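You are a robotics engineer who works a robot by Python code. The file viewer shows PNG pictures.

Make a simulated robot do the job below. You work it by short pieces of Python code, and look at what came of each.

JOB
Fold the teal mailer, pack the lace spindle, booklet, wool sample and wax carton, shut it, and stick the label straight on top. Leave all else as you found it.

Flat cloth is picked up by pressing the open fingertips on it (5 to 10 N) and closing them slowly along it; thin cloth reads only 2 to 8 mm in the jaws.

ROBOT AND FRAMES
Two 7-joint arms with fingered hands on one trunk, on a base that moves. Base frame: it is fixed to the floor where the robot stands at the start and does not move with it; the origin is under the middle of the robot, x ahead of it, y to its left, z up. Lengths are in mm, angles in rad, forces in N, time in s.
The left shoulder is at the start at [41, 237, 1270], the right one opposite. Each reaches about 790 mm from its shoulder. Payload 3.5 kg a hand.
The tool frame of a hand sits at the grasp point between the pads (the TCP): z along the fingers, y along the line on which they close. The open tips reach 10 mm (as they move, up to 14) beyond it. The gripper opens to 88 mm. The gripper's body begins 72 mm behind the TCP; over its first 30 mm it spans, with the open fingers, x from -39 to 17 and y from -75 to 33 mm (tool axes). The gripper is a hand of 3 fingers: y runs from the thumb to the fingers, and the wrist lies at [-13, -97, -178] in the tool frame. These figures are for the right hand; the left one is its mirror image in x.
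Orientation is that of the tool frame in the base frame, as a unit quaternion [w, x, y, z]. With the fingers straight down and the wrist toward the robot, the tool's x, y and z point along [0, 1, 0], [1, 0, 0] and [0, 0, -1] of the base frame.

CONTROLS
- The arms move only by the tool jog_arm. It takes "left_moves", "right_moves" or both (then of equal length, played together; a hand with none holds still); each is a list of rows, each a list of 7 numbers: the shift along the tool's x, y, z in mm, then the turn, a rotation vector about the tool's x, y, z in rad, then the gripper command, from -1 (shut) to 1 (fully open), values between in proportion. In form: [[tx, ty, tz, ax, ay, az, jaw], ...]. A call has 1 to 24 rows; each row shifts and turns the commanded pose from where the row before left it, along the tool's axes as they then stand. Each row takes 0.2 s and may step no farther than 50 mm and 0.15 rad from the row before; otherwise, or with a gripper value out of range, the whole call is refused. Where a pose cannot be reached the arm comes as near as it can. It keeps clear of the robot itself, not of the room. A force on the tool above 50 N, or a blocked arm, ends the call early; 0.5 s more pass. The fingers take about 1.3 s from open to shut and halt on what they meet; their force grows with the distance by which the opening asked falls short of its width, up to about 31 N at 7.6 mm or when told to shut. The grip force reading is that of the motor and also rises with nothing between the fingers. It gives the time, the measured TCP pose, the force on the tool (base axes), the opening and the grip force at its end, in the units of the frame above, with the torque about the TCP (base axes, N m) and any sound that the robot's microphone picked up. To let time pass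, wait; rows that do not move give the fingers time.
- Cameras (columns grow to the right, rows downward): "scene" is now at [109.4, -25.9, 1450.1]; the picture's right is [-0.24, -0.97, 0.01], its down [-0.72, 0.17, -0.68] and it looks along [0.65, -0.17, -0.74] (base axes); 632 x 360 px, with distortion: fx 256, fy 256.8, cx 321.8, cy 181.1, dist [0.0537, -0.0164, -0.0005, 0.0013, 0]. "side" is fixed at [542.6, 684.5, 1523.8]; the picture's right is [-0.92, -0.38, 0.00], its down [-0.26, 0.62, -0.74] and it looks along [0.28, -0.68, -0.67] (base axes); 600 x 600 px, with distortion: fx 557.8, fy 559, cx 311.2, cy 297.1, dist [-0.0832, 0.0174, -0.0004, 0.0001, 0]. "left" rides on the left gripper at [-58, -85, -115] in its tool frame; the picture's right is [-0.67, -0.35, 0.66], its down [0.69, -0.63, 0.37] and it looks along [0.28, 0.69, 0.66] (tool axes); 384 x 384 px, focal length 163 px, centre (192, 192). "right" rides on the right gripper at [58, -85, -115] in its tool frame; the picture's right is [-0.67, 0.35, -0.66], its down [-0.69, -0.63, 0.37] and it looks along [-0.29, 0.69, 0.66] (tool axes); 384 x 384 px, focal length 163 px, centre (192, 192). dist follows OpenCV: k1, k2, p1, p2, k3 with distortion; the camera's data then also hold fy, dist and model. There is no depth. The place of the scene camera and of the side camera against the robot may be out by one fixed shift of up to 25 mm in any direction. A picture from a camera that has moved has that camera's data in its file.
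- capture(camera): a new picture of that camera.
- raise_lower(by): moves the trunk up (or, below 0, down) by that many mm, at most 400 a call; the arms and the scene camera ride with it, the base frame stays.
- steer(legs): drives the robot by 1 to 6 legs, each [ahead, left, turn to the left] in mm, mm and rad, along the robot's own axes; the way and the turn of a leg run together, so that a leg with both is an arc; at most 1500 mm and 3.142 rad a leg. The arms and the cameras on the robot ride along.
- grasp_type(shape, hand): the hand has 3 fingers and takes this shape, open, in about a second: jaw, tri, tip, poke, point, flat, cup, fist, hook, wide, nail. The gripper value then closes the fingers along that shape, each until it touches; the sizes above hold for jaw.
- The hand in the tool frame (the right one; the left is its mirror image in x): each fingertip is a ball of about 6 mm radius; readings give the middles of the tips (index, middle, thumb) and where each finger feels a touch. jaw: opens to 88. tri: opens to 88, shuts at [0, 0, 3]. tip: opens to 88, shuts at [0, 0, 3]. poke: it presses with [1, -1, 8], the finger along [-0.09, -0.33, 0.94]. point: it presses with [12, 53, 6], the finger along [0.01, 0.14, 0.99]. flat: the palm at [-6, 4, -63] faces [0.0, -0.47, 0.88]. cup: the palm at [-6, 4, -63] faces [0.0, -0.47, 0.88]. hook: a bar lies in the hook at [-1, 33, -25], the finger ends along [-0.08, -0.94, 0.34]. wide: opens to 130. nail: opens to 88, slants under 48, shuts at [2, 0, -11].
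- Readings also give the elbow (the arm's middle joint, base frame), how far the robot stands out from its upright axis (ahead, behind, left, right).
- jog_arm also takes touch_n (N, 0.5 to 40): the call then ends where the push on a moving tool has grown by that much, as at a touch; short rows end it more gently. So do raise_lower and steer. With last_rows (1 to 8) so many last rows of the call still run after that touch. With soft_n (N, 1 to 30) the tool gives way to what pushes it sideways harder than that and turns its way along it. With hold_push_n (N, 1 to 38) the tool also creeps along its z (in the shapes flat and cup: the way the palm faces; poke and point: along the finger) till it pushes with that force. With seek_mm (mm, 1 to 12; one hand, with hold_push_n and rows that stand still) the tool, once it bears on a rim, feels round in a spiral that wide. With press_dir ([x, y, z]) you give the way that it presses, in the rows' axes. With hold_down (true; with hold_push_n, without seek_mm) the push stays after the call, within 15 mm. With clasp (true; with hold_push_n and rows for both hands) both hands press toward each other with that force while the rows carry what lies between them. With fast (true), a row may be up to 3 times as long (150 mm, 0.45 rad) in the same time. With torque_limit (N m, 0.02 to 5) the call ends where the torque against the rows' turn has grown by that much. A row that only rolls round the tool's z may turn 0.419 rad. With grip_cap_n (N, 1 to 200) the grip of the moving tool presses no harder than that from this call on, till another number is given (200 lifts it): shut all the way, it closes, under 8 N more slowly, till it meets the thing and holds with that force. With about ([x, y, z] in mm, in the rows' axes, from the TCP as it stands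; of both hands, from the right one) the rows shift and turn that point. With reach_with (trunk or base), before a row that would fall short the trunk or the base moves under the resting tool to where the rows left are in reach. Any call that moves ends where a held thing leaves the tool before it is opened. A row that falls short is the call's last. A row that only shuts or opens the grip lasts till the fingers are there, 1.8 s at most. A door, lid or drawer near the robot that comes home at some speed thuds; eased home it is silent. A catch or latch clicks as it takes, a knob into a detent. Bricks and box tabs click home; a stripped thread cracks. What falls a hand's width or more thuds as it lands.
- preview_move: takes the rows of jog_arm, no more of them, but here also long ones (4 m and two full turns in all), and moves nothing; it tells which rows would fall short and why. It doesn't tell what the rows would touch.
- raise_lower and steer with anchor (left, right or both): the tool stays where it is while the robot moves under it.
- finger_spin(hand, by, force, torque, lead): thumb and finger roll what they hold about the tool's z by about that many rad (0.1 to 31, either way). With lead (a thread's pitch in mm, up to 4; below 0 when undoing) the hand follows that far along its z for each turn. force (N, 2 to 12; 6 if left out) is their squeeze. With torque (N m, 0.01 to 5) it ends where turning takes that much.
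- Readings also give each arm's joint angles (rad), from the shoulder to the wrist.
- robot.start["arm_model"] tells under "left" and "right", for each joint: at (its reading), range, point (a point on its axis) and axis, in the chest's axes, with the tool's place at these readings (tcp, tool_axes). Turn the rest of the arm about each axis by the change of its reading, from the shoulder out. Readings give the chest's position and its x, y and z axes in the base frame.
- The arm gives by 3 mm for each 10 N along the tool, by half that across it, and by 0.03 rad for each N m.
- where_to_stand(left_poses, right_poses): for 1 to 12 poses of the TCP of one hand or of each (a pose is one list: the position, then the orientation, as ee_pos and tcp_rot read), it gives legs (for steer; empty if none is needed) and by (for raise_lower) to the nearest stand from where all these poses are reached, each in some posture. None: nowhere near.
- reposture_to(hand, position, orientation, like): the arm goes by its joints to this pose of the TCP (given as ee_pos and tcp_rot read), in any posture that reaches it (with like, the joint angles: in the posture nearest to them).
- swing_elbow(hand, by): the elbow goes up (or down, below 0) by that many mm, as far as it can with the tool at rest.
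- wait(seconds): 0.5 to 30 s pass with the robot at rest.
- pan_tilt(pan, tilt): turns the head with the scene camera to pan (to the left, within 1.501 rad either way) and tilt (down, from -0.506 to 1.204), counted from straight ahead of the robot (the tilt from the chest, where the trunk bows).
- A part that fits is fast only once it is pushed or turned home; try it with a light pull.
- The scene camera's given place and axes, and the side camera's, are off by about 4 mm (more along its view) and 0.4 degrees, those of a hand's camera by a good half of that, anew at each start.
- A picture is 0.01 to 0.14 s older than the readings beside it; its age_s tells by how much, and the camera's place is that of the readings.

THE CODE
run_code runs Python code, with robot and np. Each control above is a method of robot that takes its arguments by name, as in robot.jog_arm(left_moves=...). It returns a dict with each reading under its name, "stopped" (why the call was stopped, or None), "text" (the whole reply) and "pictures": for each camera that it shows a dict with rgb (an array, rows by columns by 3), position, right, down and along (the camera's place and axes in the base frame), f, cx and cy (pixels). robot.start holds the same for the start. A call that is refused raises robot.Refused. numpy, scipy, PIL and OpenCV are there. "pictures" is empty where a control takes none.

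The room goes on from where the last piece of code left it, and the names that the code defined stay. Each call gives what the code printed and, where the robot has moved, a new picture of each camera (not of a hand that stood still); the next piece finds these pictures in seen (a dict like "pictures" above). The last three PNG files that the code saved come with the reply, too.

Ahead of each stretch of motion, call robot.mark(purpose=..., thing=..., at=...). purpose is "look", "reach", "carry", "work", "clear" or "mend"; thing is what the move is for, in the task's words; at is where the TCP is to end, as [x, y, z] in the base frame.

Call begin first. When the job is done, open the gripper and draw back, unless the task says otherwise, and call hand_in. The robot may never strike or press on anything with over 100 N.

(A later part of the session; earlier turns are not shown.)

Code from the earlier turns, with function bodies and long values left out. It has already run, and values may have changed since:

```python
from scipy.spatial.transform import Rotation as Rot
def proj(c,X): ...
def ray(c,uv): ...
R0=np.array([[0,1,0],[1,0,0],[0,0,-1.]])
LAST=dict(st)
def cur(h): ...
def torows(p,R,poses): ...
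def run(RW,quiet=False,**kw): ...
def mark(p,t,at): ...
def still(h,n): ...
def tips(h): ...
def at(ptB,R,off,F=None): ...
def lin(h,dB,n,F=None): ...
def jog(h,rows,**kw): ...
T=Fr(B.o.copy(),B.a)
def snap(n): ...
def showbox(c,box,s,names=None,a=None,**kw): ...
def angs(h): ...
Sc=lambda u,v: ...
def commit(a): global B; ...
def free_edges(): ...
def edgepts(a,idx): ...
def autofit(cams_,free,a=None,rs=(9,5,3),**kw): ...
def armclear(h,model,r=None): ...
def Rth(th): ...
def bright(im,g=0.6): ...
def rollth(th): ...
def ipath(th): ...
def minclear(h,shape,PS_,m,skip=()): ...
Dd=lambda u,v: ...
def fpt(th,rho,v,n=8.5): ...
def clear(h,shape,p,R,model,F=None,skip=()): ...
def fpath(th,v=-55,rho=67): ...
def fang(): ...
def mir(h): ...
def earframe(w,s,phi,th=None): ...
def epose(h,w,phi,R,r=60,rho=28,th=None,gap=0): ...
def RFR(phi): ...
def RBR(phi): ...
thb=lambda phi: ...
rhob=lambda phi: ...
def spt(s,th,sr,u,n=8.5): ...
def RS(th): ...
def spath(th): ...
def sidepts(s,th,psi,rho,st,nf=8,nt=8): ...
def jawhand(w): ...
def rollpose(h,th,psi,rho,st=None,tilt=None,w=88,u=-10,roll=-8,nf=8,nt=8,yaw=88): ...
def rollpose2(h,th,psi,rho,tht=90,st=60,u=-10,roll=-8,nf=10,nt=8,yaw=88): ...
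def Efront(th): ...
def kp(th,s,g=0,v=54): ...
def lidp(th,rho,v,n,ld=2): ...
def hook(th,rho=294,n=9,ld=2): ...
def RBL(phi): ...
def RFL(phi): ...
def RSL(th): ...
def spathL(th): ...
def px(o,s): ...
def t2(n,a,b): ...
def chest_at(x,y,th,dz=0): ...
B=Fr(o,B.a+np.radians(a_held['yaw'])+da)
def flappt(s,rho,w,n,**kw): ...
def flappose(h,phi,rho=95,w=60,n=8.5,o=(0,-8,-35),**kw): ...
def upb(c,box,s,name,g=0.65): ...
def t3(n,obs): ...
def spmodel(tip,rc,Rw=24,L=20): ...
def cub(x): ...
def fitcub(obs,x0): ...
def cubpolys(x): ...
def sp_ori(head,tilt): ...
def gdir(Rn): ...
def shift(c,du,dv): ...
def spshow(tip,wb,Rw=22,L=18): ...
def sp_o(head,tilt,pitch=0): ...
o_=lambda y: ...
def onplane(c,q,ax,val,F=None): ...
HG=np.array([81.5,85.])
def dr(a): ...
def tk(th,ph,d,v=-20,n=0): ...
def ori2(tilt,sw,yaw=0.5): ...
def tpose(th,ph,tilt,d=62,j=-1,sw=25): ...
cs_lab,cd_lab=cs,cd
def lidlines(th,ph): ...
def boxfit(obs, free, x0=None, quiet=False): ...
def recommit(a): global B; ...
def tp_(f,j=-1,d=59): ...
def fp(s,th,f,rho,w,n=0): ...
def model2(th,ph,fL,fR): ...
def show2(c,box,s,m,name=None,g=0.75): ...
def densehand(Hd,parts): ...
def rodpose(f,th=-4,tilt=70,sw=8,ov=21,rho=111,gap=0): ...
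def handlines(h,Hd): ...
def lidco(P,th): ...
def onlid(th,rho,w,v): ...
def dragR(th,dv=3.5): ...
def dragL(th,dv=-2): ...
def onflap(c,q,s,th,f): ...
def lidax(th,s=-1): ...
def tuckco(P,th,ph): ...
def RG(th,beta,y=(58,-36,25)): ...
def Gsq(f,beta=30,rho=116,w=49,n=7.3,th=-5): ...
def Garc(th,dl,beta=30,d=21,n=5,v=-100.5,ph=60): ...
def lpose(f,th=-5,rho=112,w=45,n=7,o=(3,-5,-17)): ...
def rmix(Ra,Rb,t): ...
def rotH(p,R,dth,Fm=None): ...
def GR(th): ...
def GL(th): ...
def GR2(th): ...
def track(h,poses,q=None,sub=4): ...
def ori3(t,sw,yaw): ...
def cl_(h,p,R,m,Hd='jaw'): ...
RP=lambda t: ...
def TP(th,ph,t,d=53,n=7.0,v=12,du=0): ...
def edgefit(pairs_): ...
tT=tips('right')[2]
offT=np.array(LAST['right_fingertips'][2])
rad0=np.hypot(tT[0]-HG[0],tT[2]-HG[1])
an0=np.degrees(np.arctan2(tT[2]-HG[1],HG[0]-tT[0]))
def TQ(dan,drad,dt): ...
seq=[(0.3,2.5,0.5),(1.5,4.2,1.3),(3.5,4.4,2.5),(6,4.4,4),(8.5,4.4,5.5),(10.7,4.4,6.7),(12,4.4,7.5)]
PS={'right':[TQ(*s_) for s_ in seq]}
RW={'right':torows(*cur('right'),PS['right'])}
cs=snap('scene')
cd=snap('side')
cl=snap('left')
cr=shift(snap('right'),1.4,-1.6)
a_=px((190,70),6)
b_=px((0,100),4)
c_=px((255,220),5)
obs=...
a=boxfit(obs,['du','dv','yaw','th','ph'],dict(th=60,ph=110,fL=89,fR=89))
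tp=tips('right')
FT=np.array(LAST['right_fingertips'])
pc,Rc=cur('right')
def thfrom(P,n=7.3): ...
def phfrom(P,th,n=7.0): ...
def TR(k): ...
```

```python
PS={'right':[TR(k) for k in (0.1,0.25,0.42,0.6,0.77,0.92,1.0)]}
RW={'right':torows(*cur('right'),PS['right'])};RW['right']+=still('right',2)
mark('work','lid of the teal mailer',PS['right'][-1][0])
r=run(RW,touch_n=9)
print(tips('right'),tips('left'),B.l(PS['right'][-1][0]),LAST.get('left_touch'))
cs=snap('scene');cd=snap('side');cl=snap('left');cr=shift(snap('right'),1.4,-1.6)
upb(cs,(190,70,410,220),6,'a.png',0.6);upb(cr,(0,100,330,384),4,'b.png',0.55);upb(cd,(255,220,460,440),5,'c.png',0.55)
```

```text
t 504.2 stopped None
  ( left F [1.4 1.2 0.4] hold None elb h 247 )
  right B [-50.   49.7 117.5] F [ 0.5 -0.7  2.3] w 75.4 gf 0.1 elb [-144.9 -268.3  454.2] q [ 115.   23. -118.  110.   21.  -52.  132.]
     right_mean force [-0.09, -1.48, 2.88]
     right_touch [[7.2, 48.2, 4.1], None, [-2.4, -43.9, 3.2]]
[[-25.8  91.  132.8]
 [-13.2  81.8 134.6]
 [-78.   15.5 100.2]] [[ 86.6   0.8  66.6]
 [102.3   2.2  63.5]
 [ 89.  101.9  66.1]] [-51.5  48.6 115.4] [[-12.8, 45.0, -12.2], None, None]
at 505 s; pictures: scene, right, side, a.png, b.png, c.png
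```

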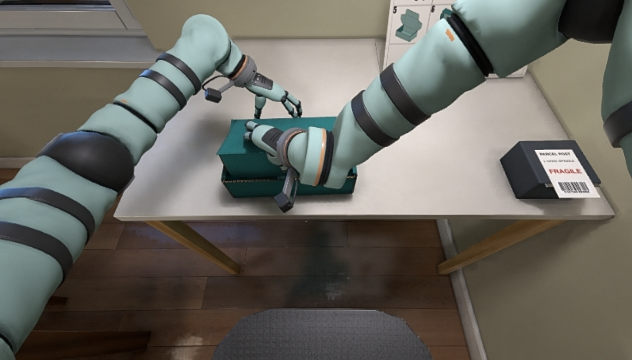

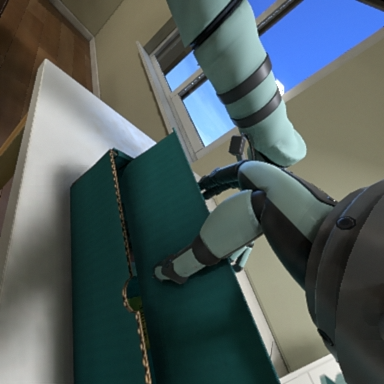

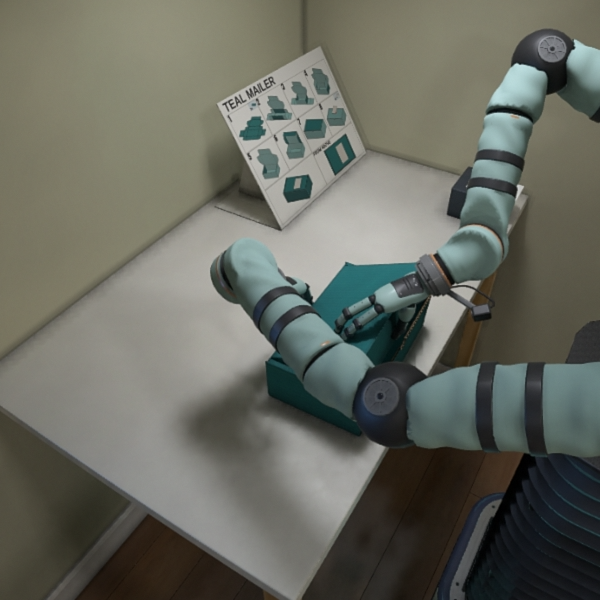

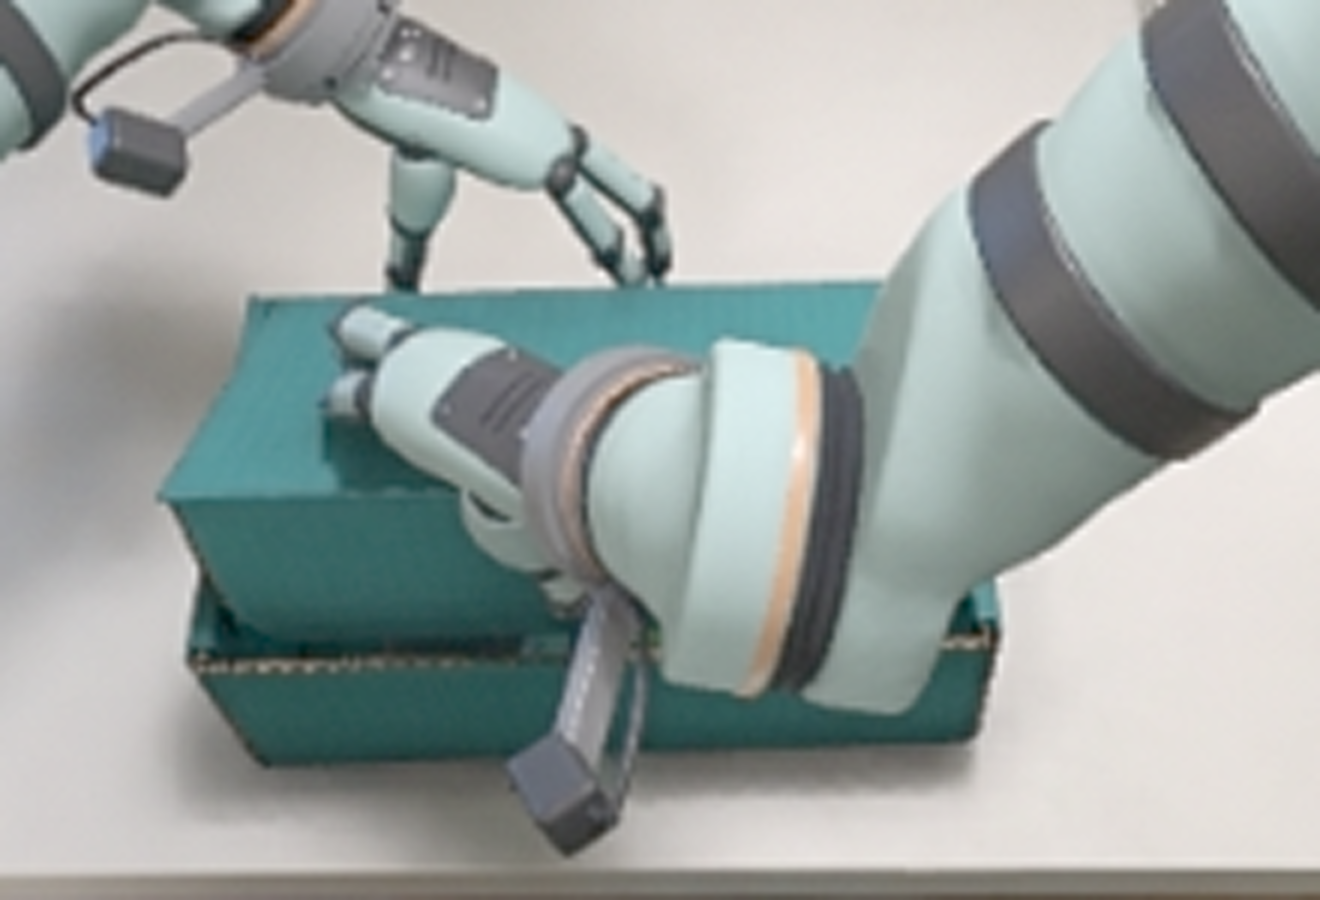

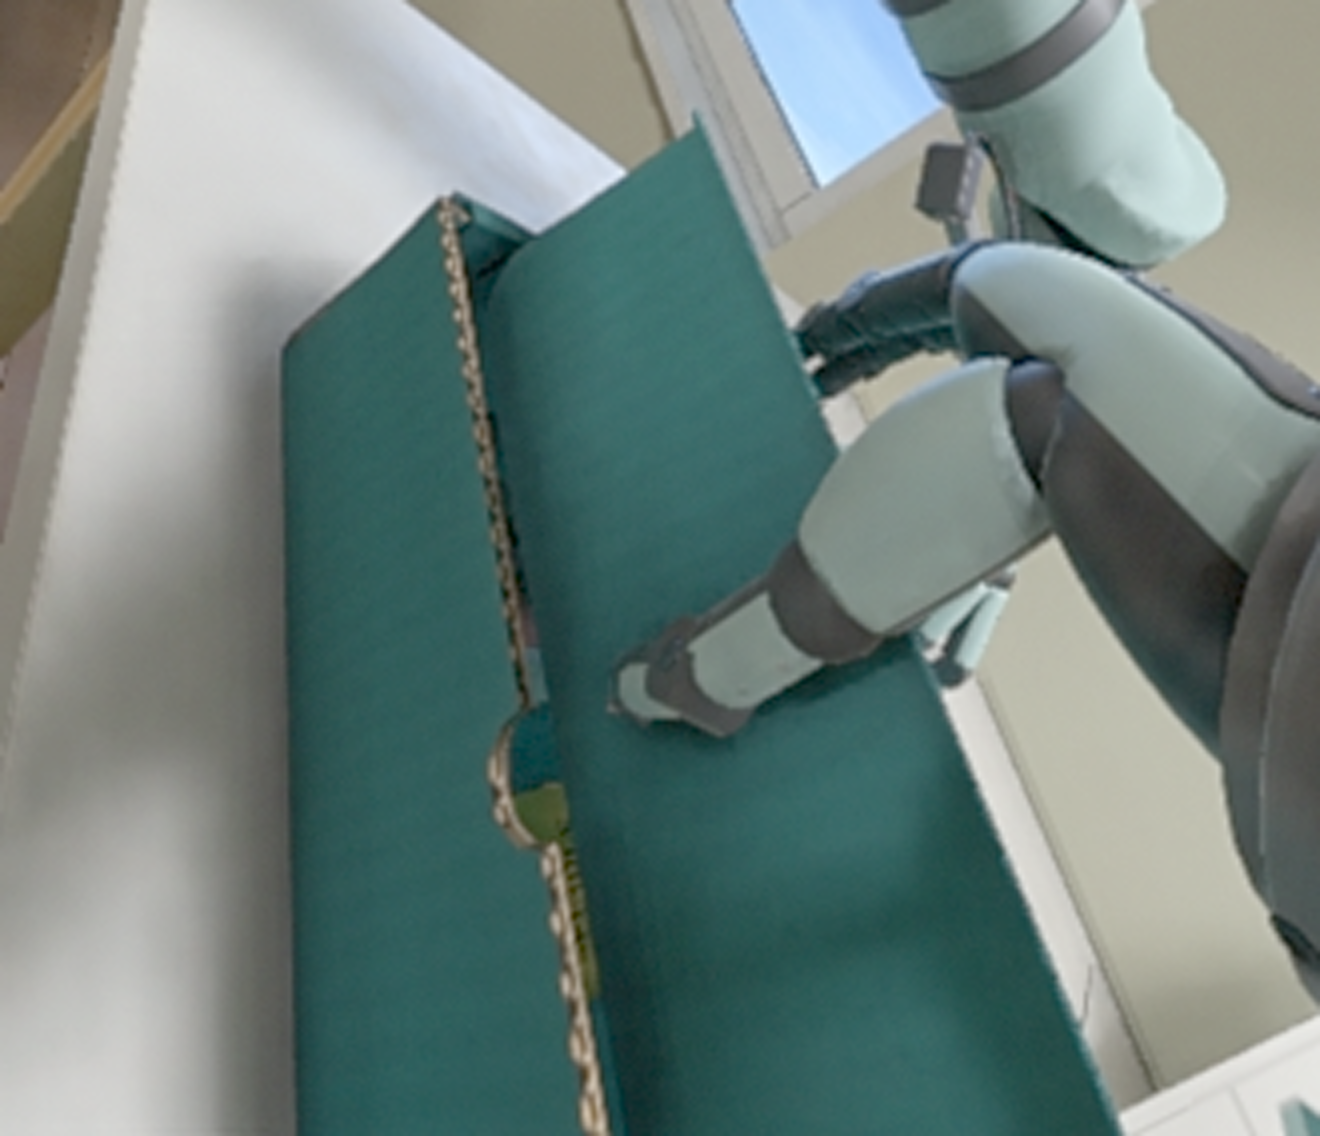

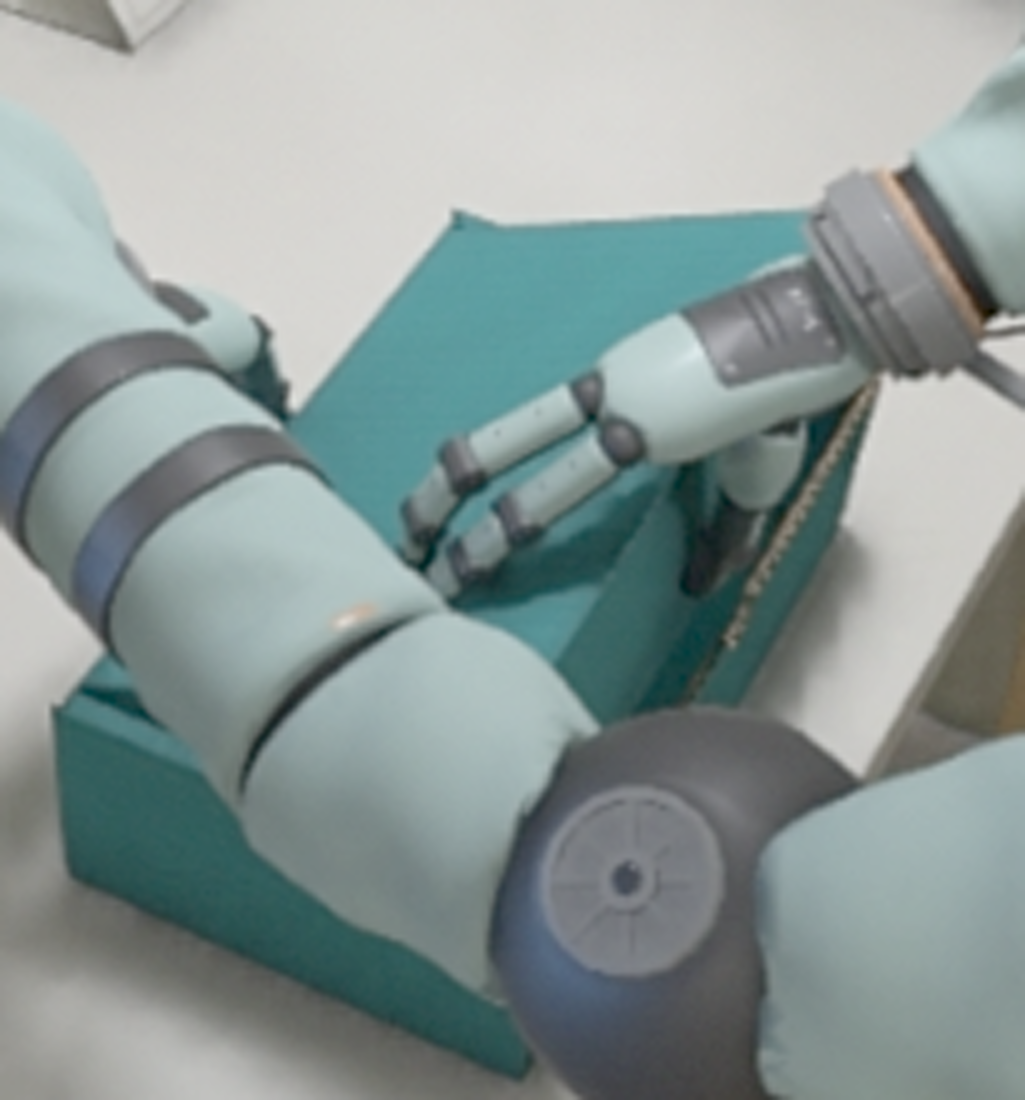

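```python
a_=px((190,70),6);b_=px((0,100),4);c_=px((255,220),5)
obs=[(cs,'lidL',a_(158,497)),(cs,'backL',a_(252,297)),(cs,'botL',a_(267,765)),(cs,'botR',a_(976,738)),(cs,'frontL',a_(194,668)),(cs,'frontR',a_(996,640)),
     (cr,'lidL',b_(697,113)),(cr,'frontL',b_(445,203)),(cr,'botL',b_(282,350)),
     (cd,'backL',c_(54,709)),(cd,'backR',c_(456,211)),(cd,'botL',c_(524,1079)),(cd,'botBL',c_(73,879))]
a=boxfit(obs,['du','dv','yaw','th'],dict(th=68,ph=106,fL=89,fR=89))
recommit(a);THc=a['th']
tp=tips('right');FT=np.array(LAST['right_fingertips']);print(tp,FT,tips('left'),lidco(tp[0],THc),thfrom(tp[0]),phfrom(tp[2],THc))
pc,Rc=cur('right');Rb=B.R.T@Rc@R0.T
e=Rot.from_matrix(Rb).as_euler('YXZ',degrees=True);print('t,sw,yaw',-e[0],e[1],e[2])
rI,wI=lidco(tp[0],THc)
def PR(th,k):
    R=ori3(-e[0]+(7+e[0])*k,e[1]+(14-e[1])*k,e[2]+(24-e[2])*k);return at(onlid(th,rI,wI,tp[0][1]),R,FT[0]),R,1.0
FTo=np.array([[4.7,49.5,2],[-9.7,50.8,2.7],[0.3,-50.3,0.6]])
for th,k in ((THc,0),(THc+1,.25),(THc+3,.5),(76,.75),(82,.92),(90,1)):
    p,R,_=PR(th,k);P=B.l(p+FTo@R.T);print(round(th),k,P[2],P[1],clear('right','jaw',p,R,model2(th,102-(th-68)*.6,89,89)))
print(track('right',[PR(THc+(90-THc)*k,k) for k in np.linspace(0,1,6)])[0][-1])
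```

```text
{'du': -0.3, 'dv': 11.7, 'yaw': 3.8, 'th': 67.1} res [2.3 0.8 1.4 1.  1.3 0.7 0.9 1.3 2.  2.2 1.7 1.1 2.2]
frame in table [-47.3 -33.6   0. ] 2.2
[[-20.2  80.8 132.8]
 [ -8.2  70.7 134.6]
 [-77.3   8.9 100.2]] [[  6.   49.9   2.1]
 [ -9.7  50.8   2.7]
 [  1.6 -47.4  -0.1]] [[ 86.  -16.6  66.6]
 [101.7 -16.3  63.5]
 [ 95.   84.1  66.1]] (np.float64(112.30209356395785), np.float64(-4.500499528219933)) 68.55744401051574 106.41985349756403
t,sw,yaw 20.187176928518813 10.346219913678812 45.681475985231415
67 0 [-77.9   6.1  98.7] [ -8.2  70.7 134.6] {'palm': '24 lid', 'wrist': '35 lid', 'cam': '92 lid', 'index': '-3 lid', 'middle': '2 lid', 'thumb': '-4 tuck'}
68 0.25 [-87.2  12.7  98.4] [ -9.9  69.7 131.5] {'palm': '26 tuck', 'wrist': '40 tuck', 'cam': '97 tuck', 'index': '-3 lid', 'middle': '0 lid', 'thumb': '5 tuck'}
70 0.5 [-96.6  19.9  97.6] [-12.4  68.8 126.6] {'palm': '29 tuck', 'wrist': '45 lid', 'cam': '103 tuck', 'index': '-4 lid', 'middle': '-1 lid', 'thumb': '10 front'}
76 0.75 [-107.6   27.7   90.8] [-17.4  68.  114.5] {'palm': '36 lid', 'wrist': '53 tuck', 'cam': '110 lid', 'index': '-4 lid', 'middle': '-4 lid', 'thumb': '15 front'}
82 0.92 [-114.6   33.2   82.8] [-21.   67.6 102.4] {'palm': '42 lid', 'wrist': '60 tuck', 'cam': '117 tuck', 'index': '-4 lid', 'middle': '-5 lid', 'thumb': '21 front'}
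90 1 [-118.2   35.8   69. ] [-23.2  67.4  86.4] {'palm': '48 lid', 'wrist': '66 front', 'cam': '121 front', 'index': '-4 lid', 'middle': '-7 lid', 'thumb': '20 front'}
(np.float64(0.0010123731570763964), array([ 109.,   19., -113.,  106.,   40.,  -59.,  144.]), array([-154.5, -253.1,  417.3]), array([-175.4,  -37.2,  228.9]))
at 505 s; pictures: none, as the robot has not moved
```

```python
def PR(th,k):
    R=ori3(-e[0]+(11+e[0])*k,e[1]+(12-e[1])*k,e[2]+(26-e[2])*k);return at(onlid(th,rI,wI,tp[0][1]),R,FT[0]),R,1.0
seq=[(THc+.6,.14),(THc+1.5,.34),(THc+3,.54),(73,.72),(76.5,.86),(80,.96),(83,1),(85,1)]
for th,k in seq:
    p,R,_=PR(th,k);P=B.l(p+FTo@R.T);print(round(th),k,P[2],P[0],P[1],clear('right','jaw',p,R,model2(th,102-(th-68)*.6,89,89))['thumb'])
PS={'right':[PR(*s_) for s_ in seq]}
RW={'right':torows(*cur('right'),PS['right'])};RW['right']+=still('right',2)
mark('work','lid of the teal mailer',PS['right'][-1][0])
r=run(RW,touch_n=12)
print(tips('right'),tips('left'),B.l(PS['right'][-1][0]),LAST.get('left_touch'))
cs=snap('scene');cd=snap('side');cl=snap('left');cr=shift(snap('right'),1.4,-1.6)
upb(cs,(190,70,410,220),6,'a.png',0.6);upb(cr,(0,100,330,384),4,'b.png',0.55);upb(cd,(255,220,460,440),5,'c.png',0.55)
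```

```text
68 0.14 [-82.6   9.3  98. ] [-20.1  79.6 131.8] [ -9.1  70.2 133. ] 0 tuck
69 0.34 [-89.1  14.2  97.5] [-20.9  79.5 130.1] [-10.5  69.5 130.6] 6 tuck
70 0.54 [-95.8  19.5  96.4] [-22.1  79.5 127.4] [-12.4  68.8 127.1] 9 front
73 0.72 [-102.4   24.4   93.1] [-24.2  79.5 122.1] [-15.1  68.2 121.2] 12 front
76 0.86 [-107.8   28.4   88.3] [-26.3  79.5 115.5] [-17.8  67.8 114.1] 15 front
80 0.96 [-111.7   31.3   83.1] [-28.1  79.4 108.8] [-19.9  67.6 107.2] 18 front
83 1 [-113.7   32.5   77.9] [-29.2  79.4 103. ] [-21.2  67.5 101.2] 18 front
85 1 [-114.3   32.5   74. ] [-29.7  79.4  99.1] [-21.8  67.5  97.4] 18 front
t 507.7 stopped None
  ( left F [ 0.1 -0.9 -0.8] hold None elb h 247 )
  right B [-71.3  53.2  86.6] F [ 0.8 -0.6  2.4] w 80.2 gf 0.1 elb [-161.4 -245.9  430.6] q [ 112.   18. -114.  108.   39.  -62.  144.]
     right_mean force [0.71, 0.18, 2.46]
     right_touch [[4.9, 37.6, 9.9], None, None]
[[ -39.6   76.1   92.3]
 [ -22.5   67.7   96. ]
 [-114.3   31.9   73. ]] [[ 86.1 -11.5  64.8]
 [101.5 -16.2  63.5]
 [ 94.8  84.1  66.1]] [-70.7  53.7  87.7] None
at 508 s; pictures: scene, right, side, a.png, b.png, c.png
```

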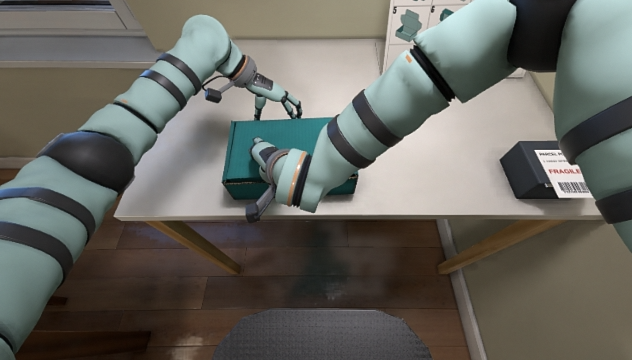

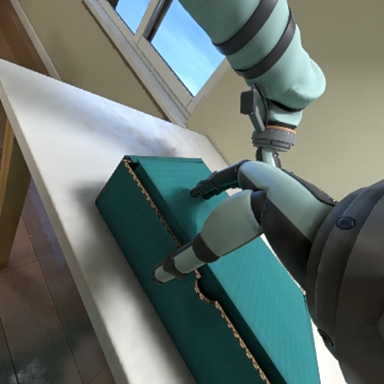

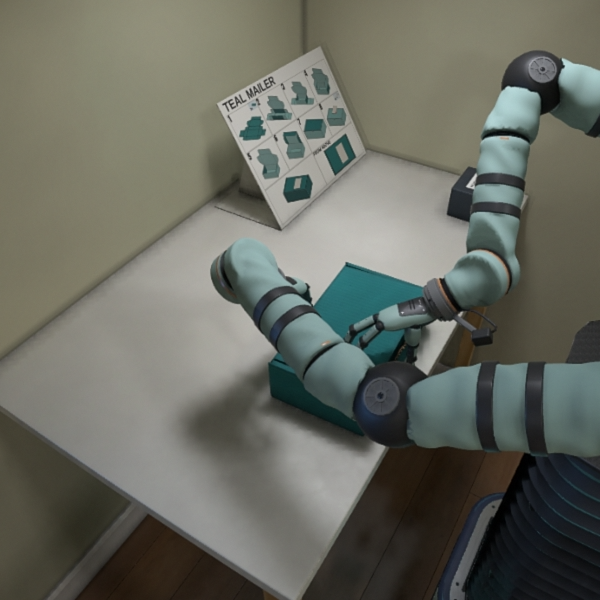

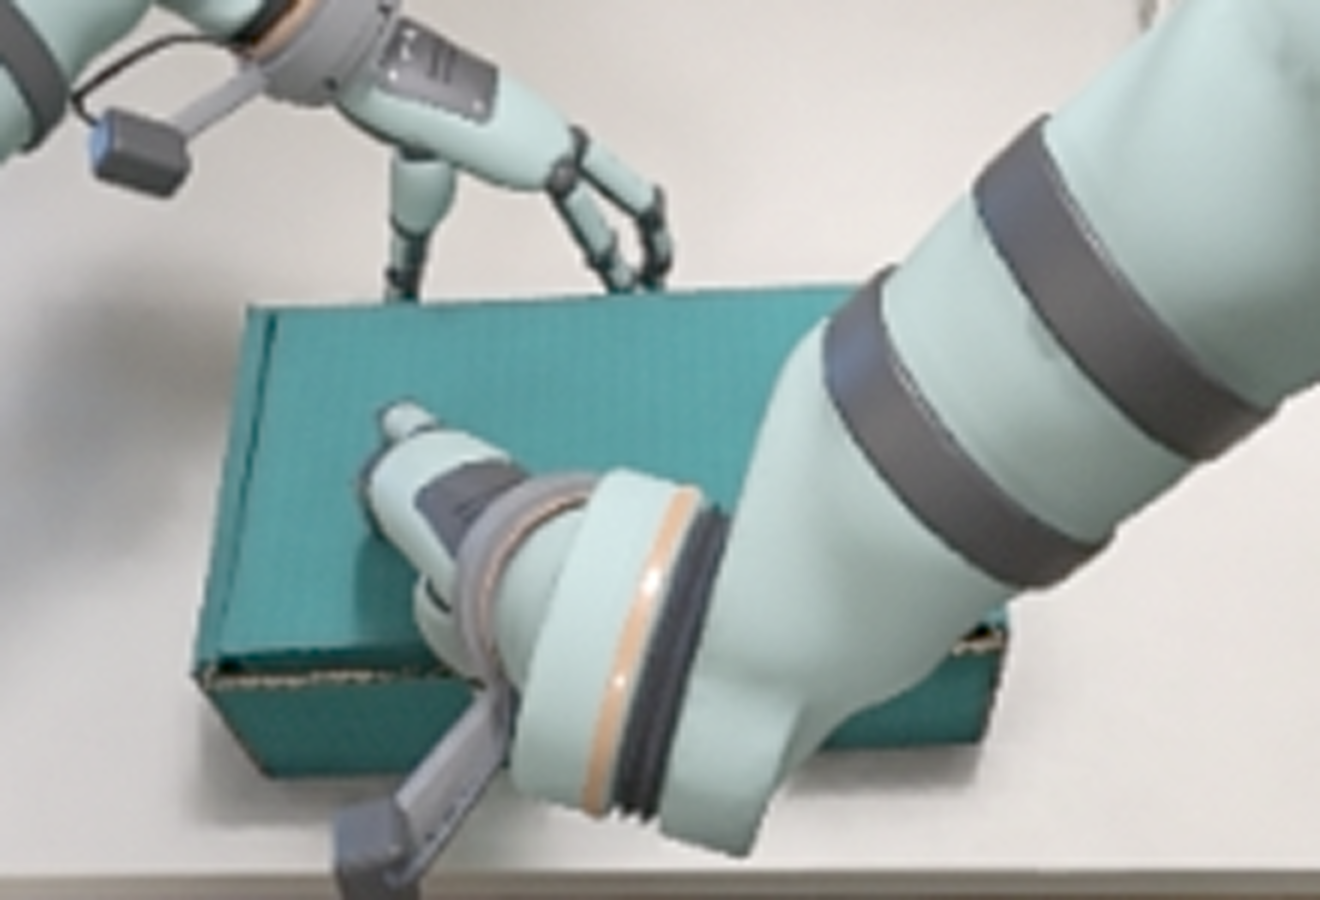

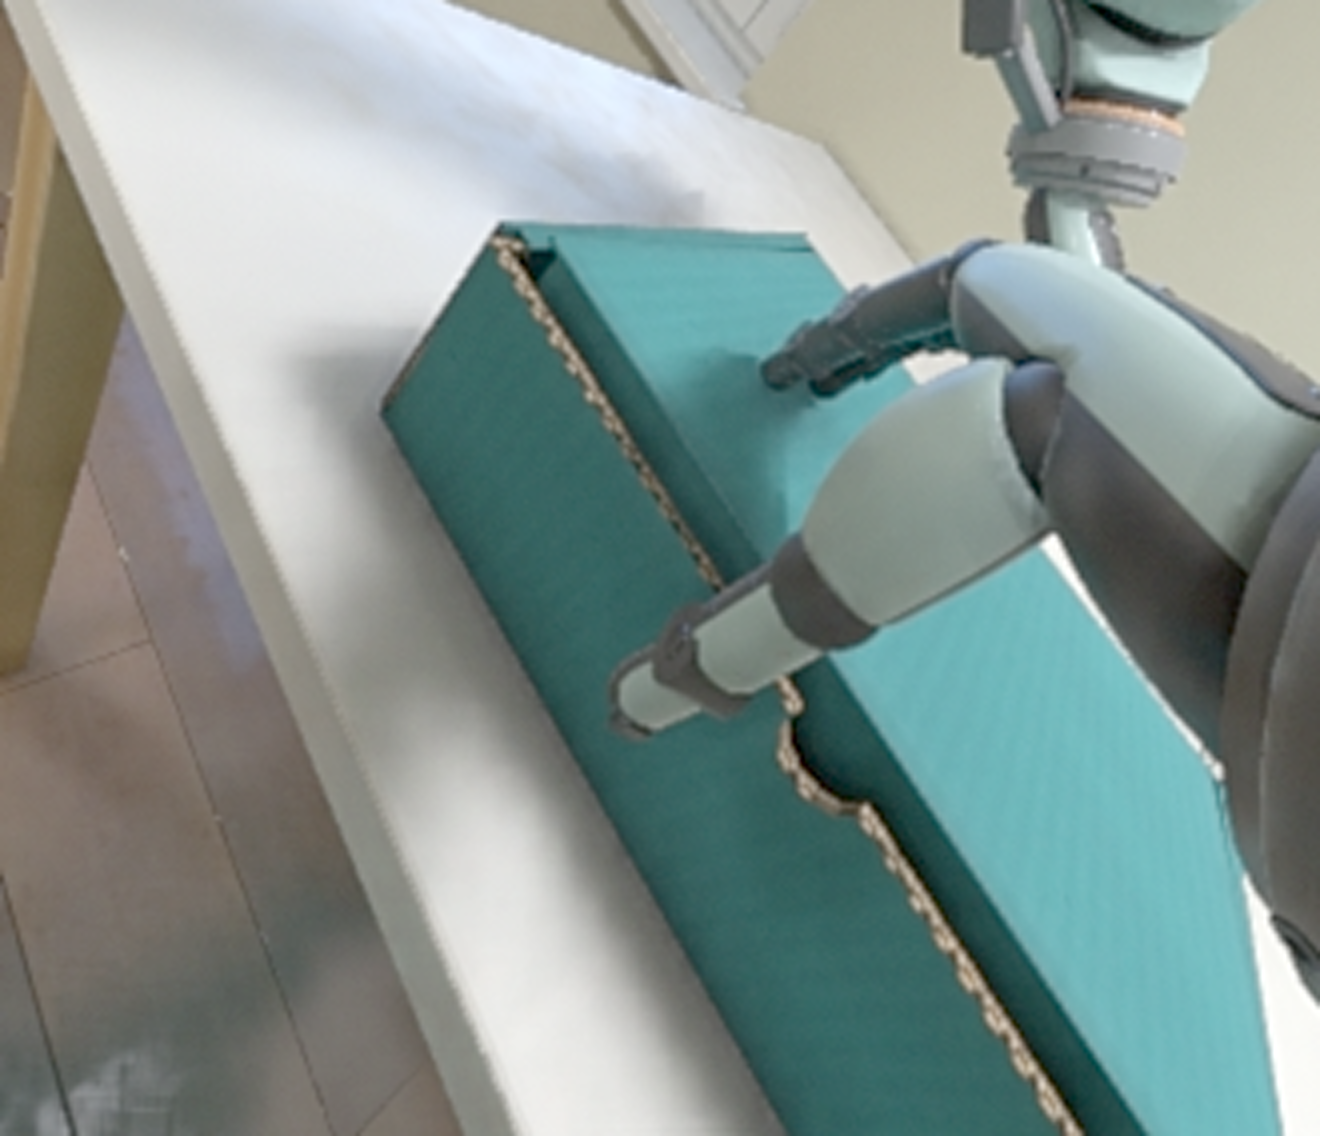

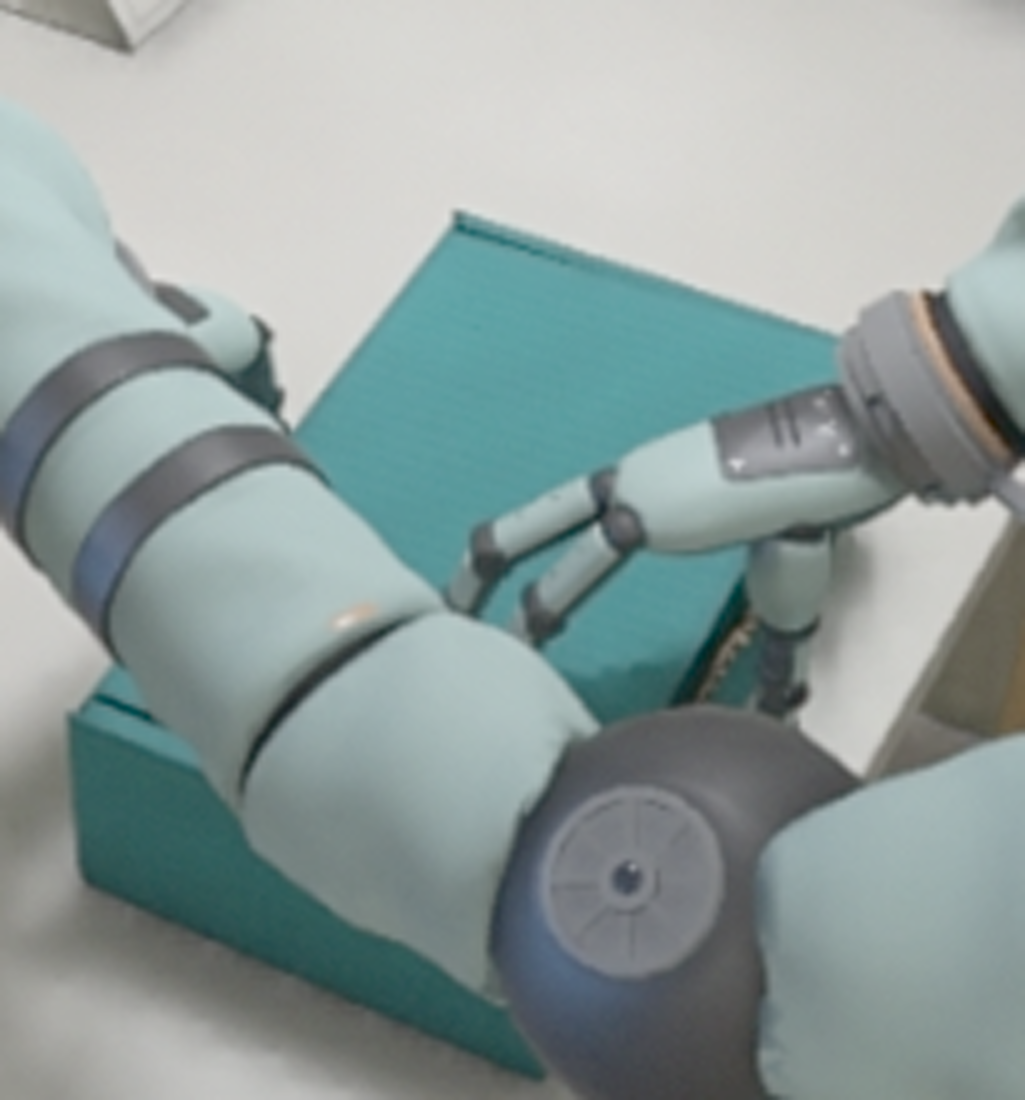

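```python
mark('work','lid of the teal mailer',cur('right')[0]+[0,0,-10])
r=jog('right',lin('right',[0,0,-16],8),touch_n=6)
print(tips('right'))
cs=snap('scene');cd=snap('side');cl=snap('left');cr=shift(snap('right'),1.4,-1.6)
upb(cs,(190,70,410,220),6,'a.png',0.6);upb(cr,(0,100,330,384),4,'b.png',0.55);upb(cl,(60,40,384,384),3,'c.png',0.55)
```

```text
t 510.6 stopped stopped in row 8 (right hand): the force on the tool changed by as much as was asked; the commanded pose now lies on the row's line, as far along as the tool got
  ( left F [ 0.6 -0.4  0.3] hold None elb h 247 )
  right B [-70.8  52.8  77.8] F [0.1 0.7 2.6] w 79.2 gf 0.0 elb [-158.6 -247.   418.1] q [ 110.   17. -114.  107.   37.  -63.  145.]
     right_touch [[4.2, 38.4, 7.4], [-12.1, 52.5, 10.0], None]
[[ -38.8   75.    85.4]
 [ -23.9   67.3   87.6]
 [-113.7   31.4   63.6]]
at 511 s; pictures: scene, right, side, a.png, b.png, c.png
```

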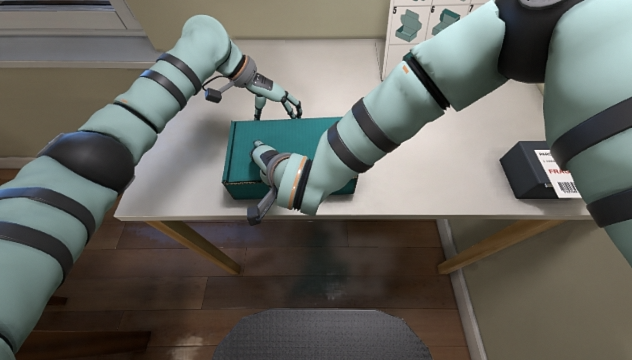

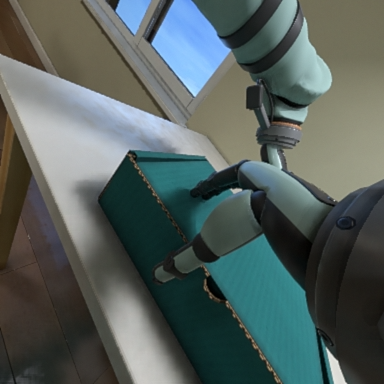

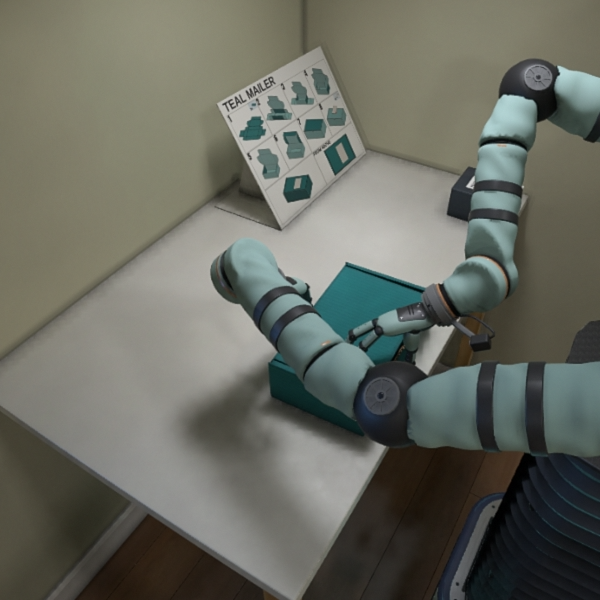

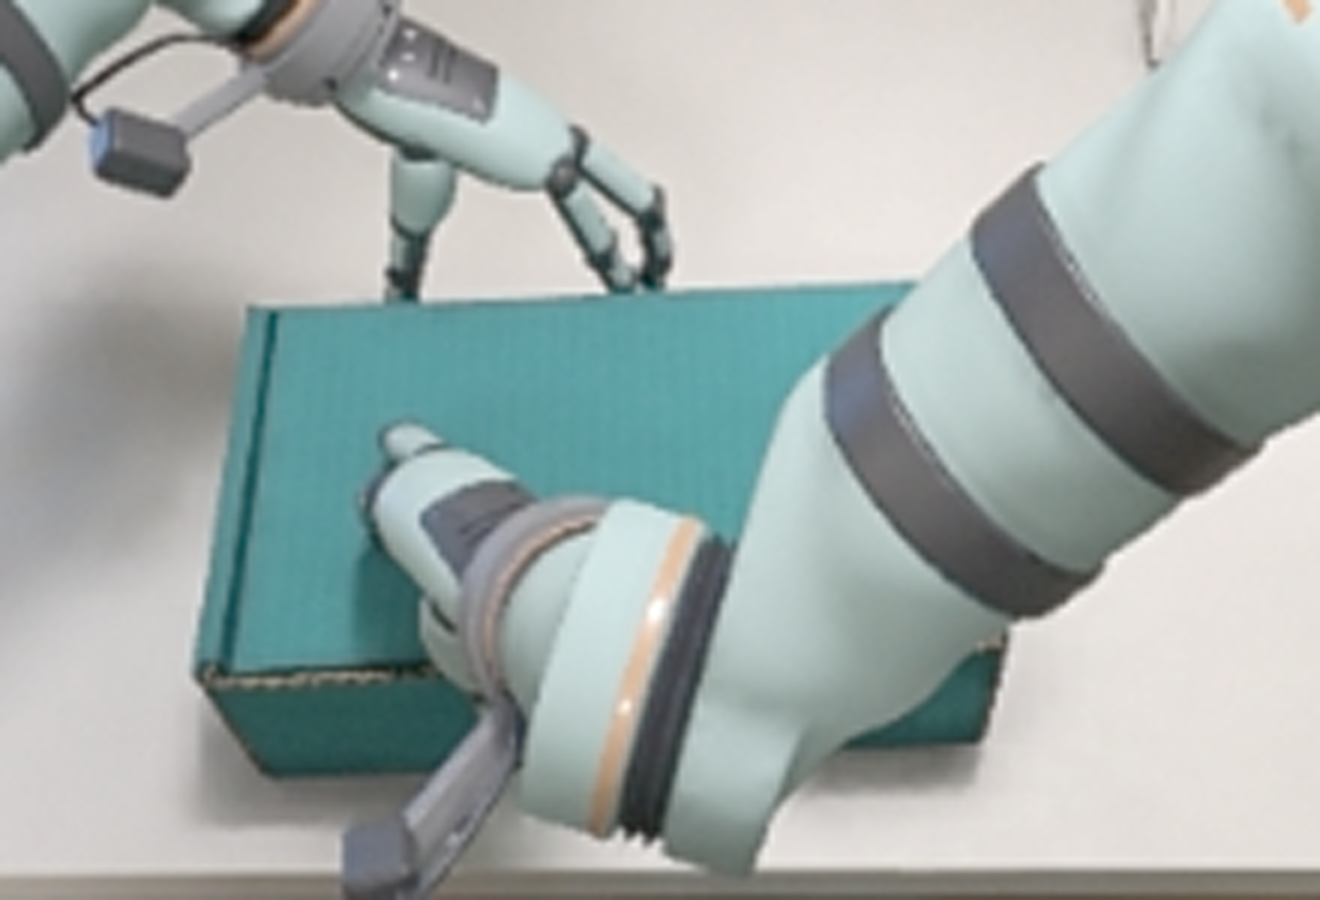

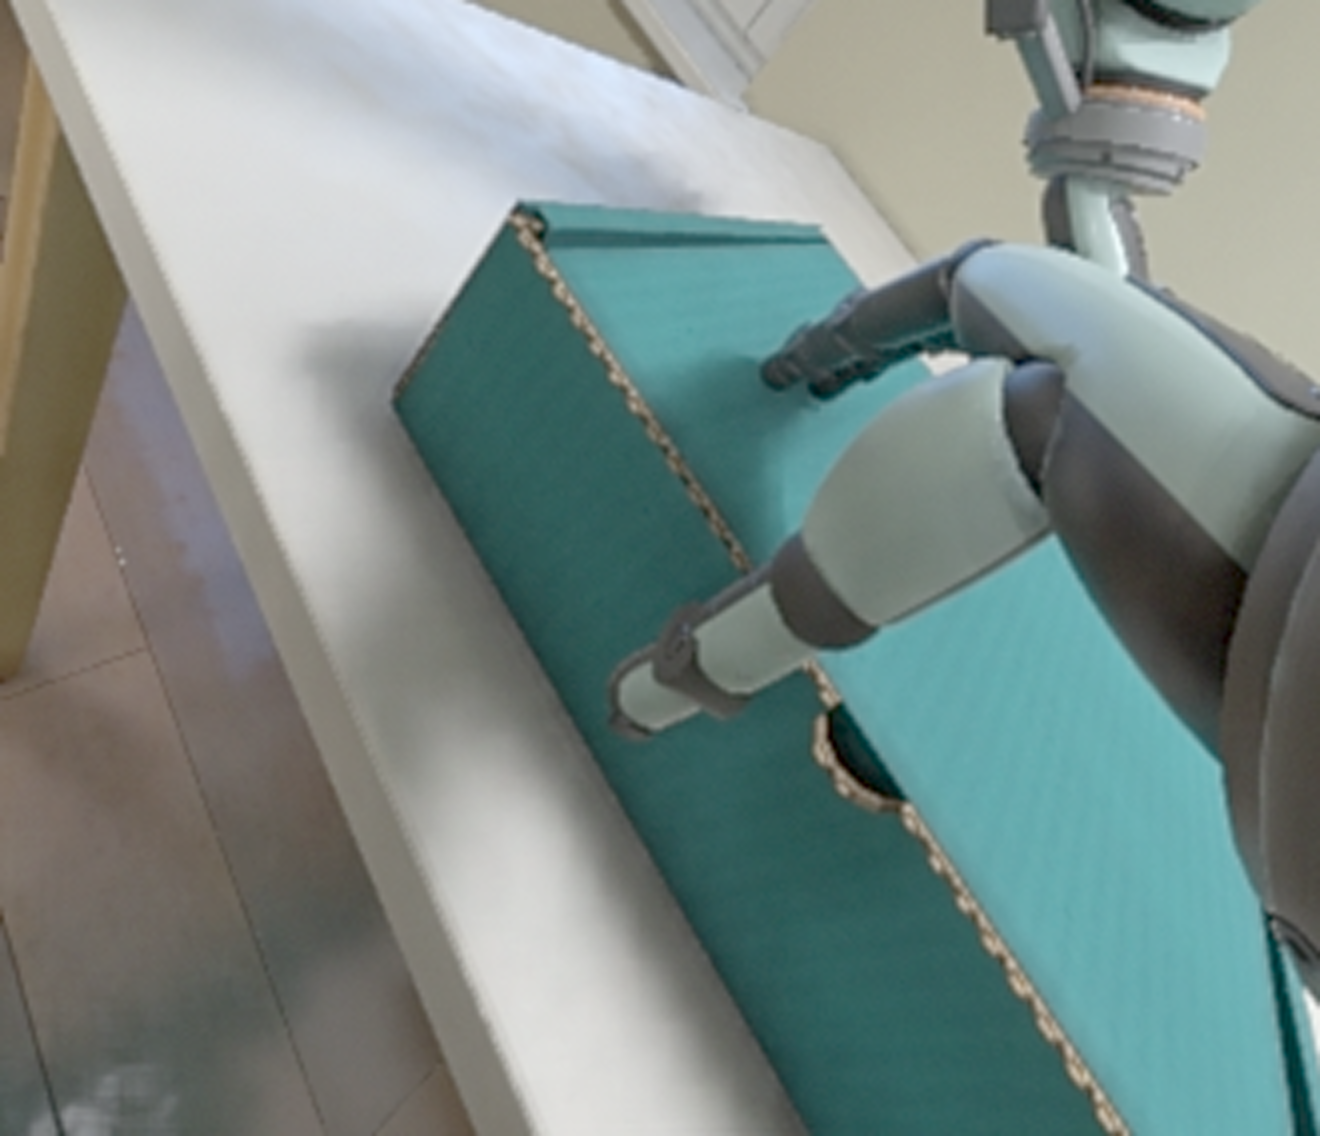

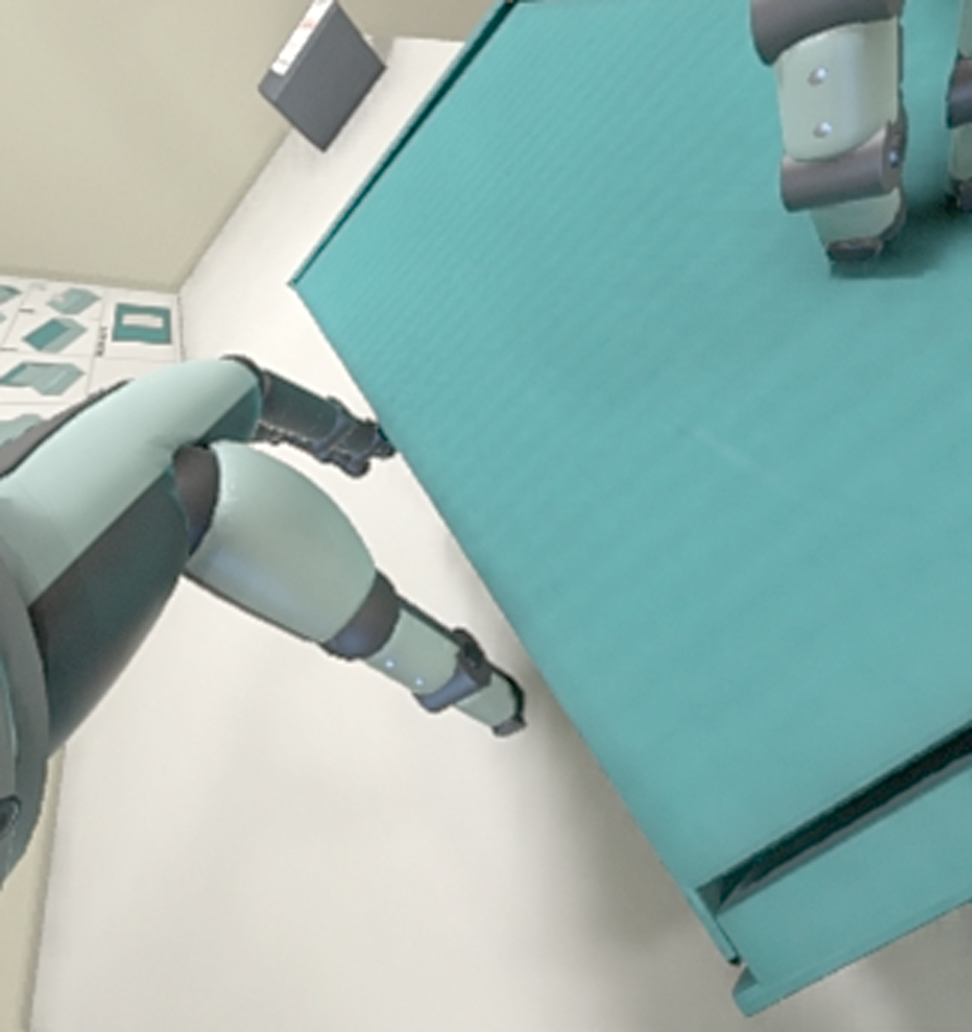

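```python
print(cs_lab['position'],cs_lab['along'],cd_lab['position'])
def find(c,P): return np.round(proj(c,T.w(P))[0]).astype(int)
q=find(cs_lab,[-110,-606,60]);print(q);upb(cs_lab,(q[0]-75,q[1]-50,min(632,q[0]+65),q[1]+50),9,'a.png',0.9)
q2=find(cd_lab,[-110,-606,60]);print(q2);upb(cd_lab,(q2[0]-55,q2[1]-45,q2[0]+45,q2[1]+45),11,'b.png',0.9)
upb(cl,(135,30,200,100),14,'c.png',0.8)
```

```text
[ 372.8   41.4 1343.1] [ 0.5 -0.1 -0.9] [ 548.2  677.8 1531.9]
[558 174]
[492 189]
at 511 s; pictures: a.png, b.png, c.png
```

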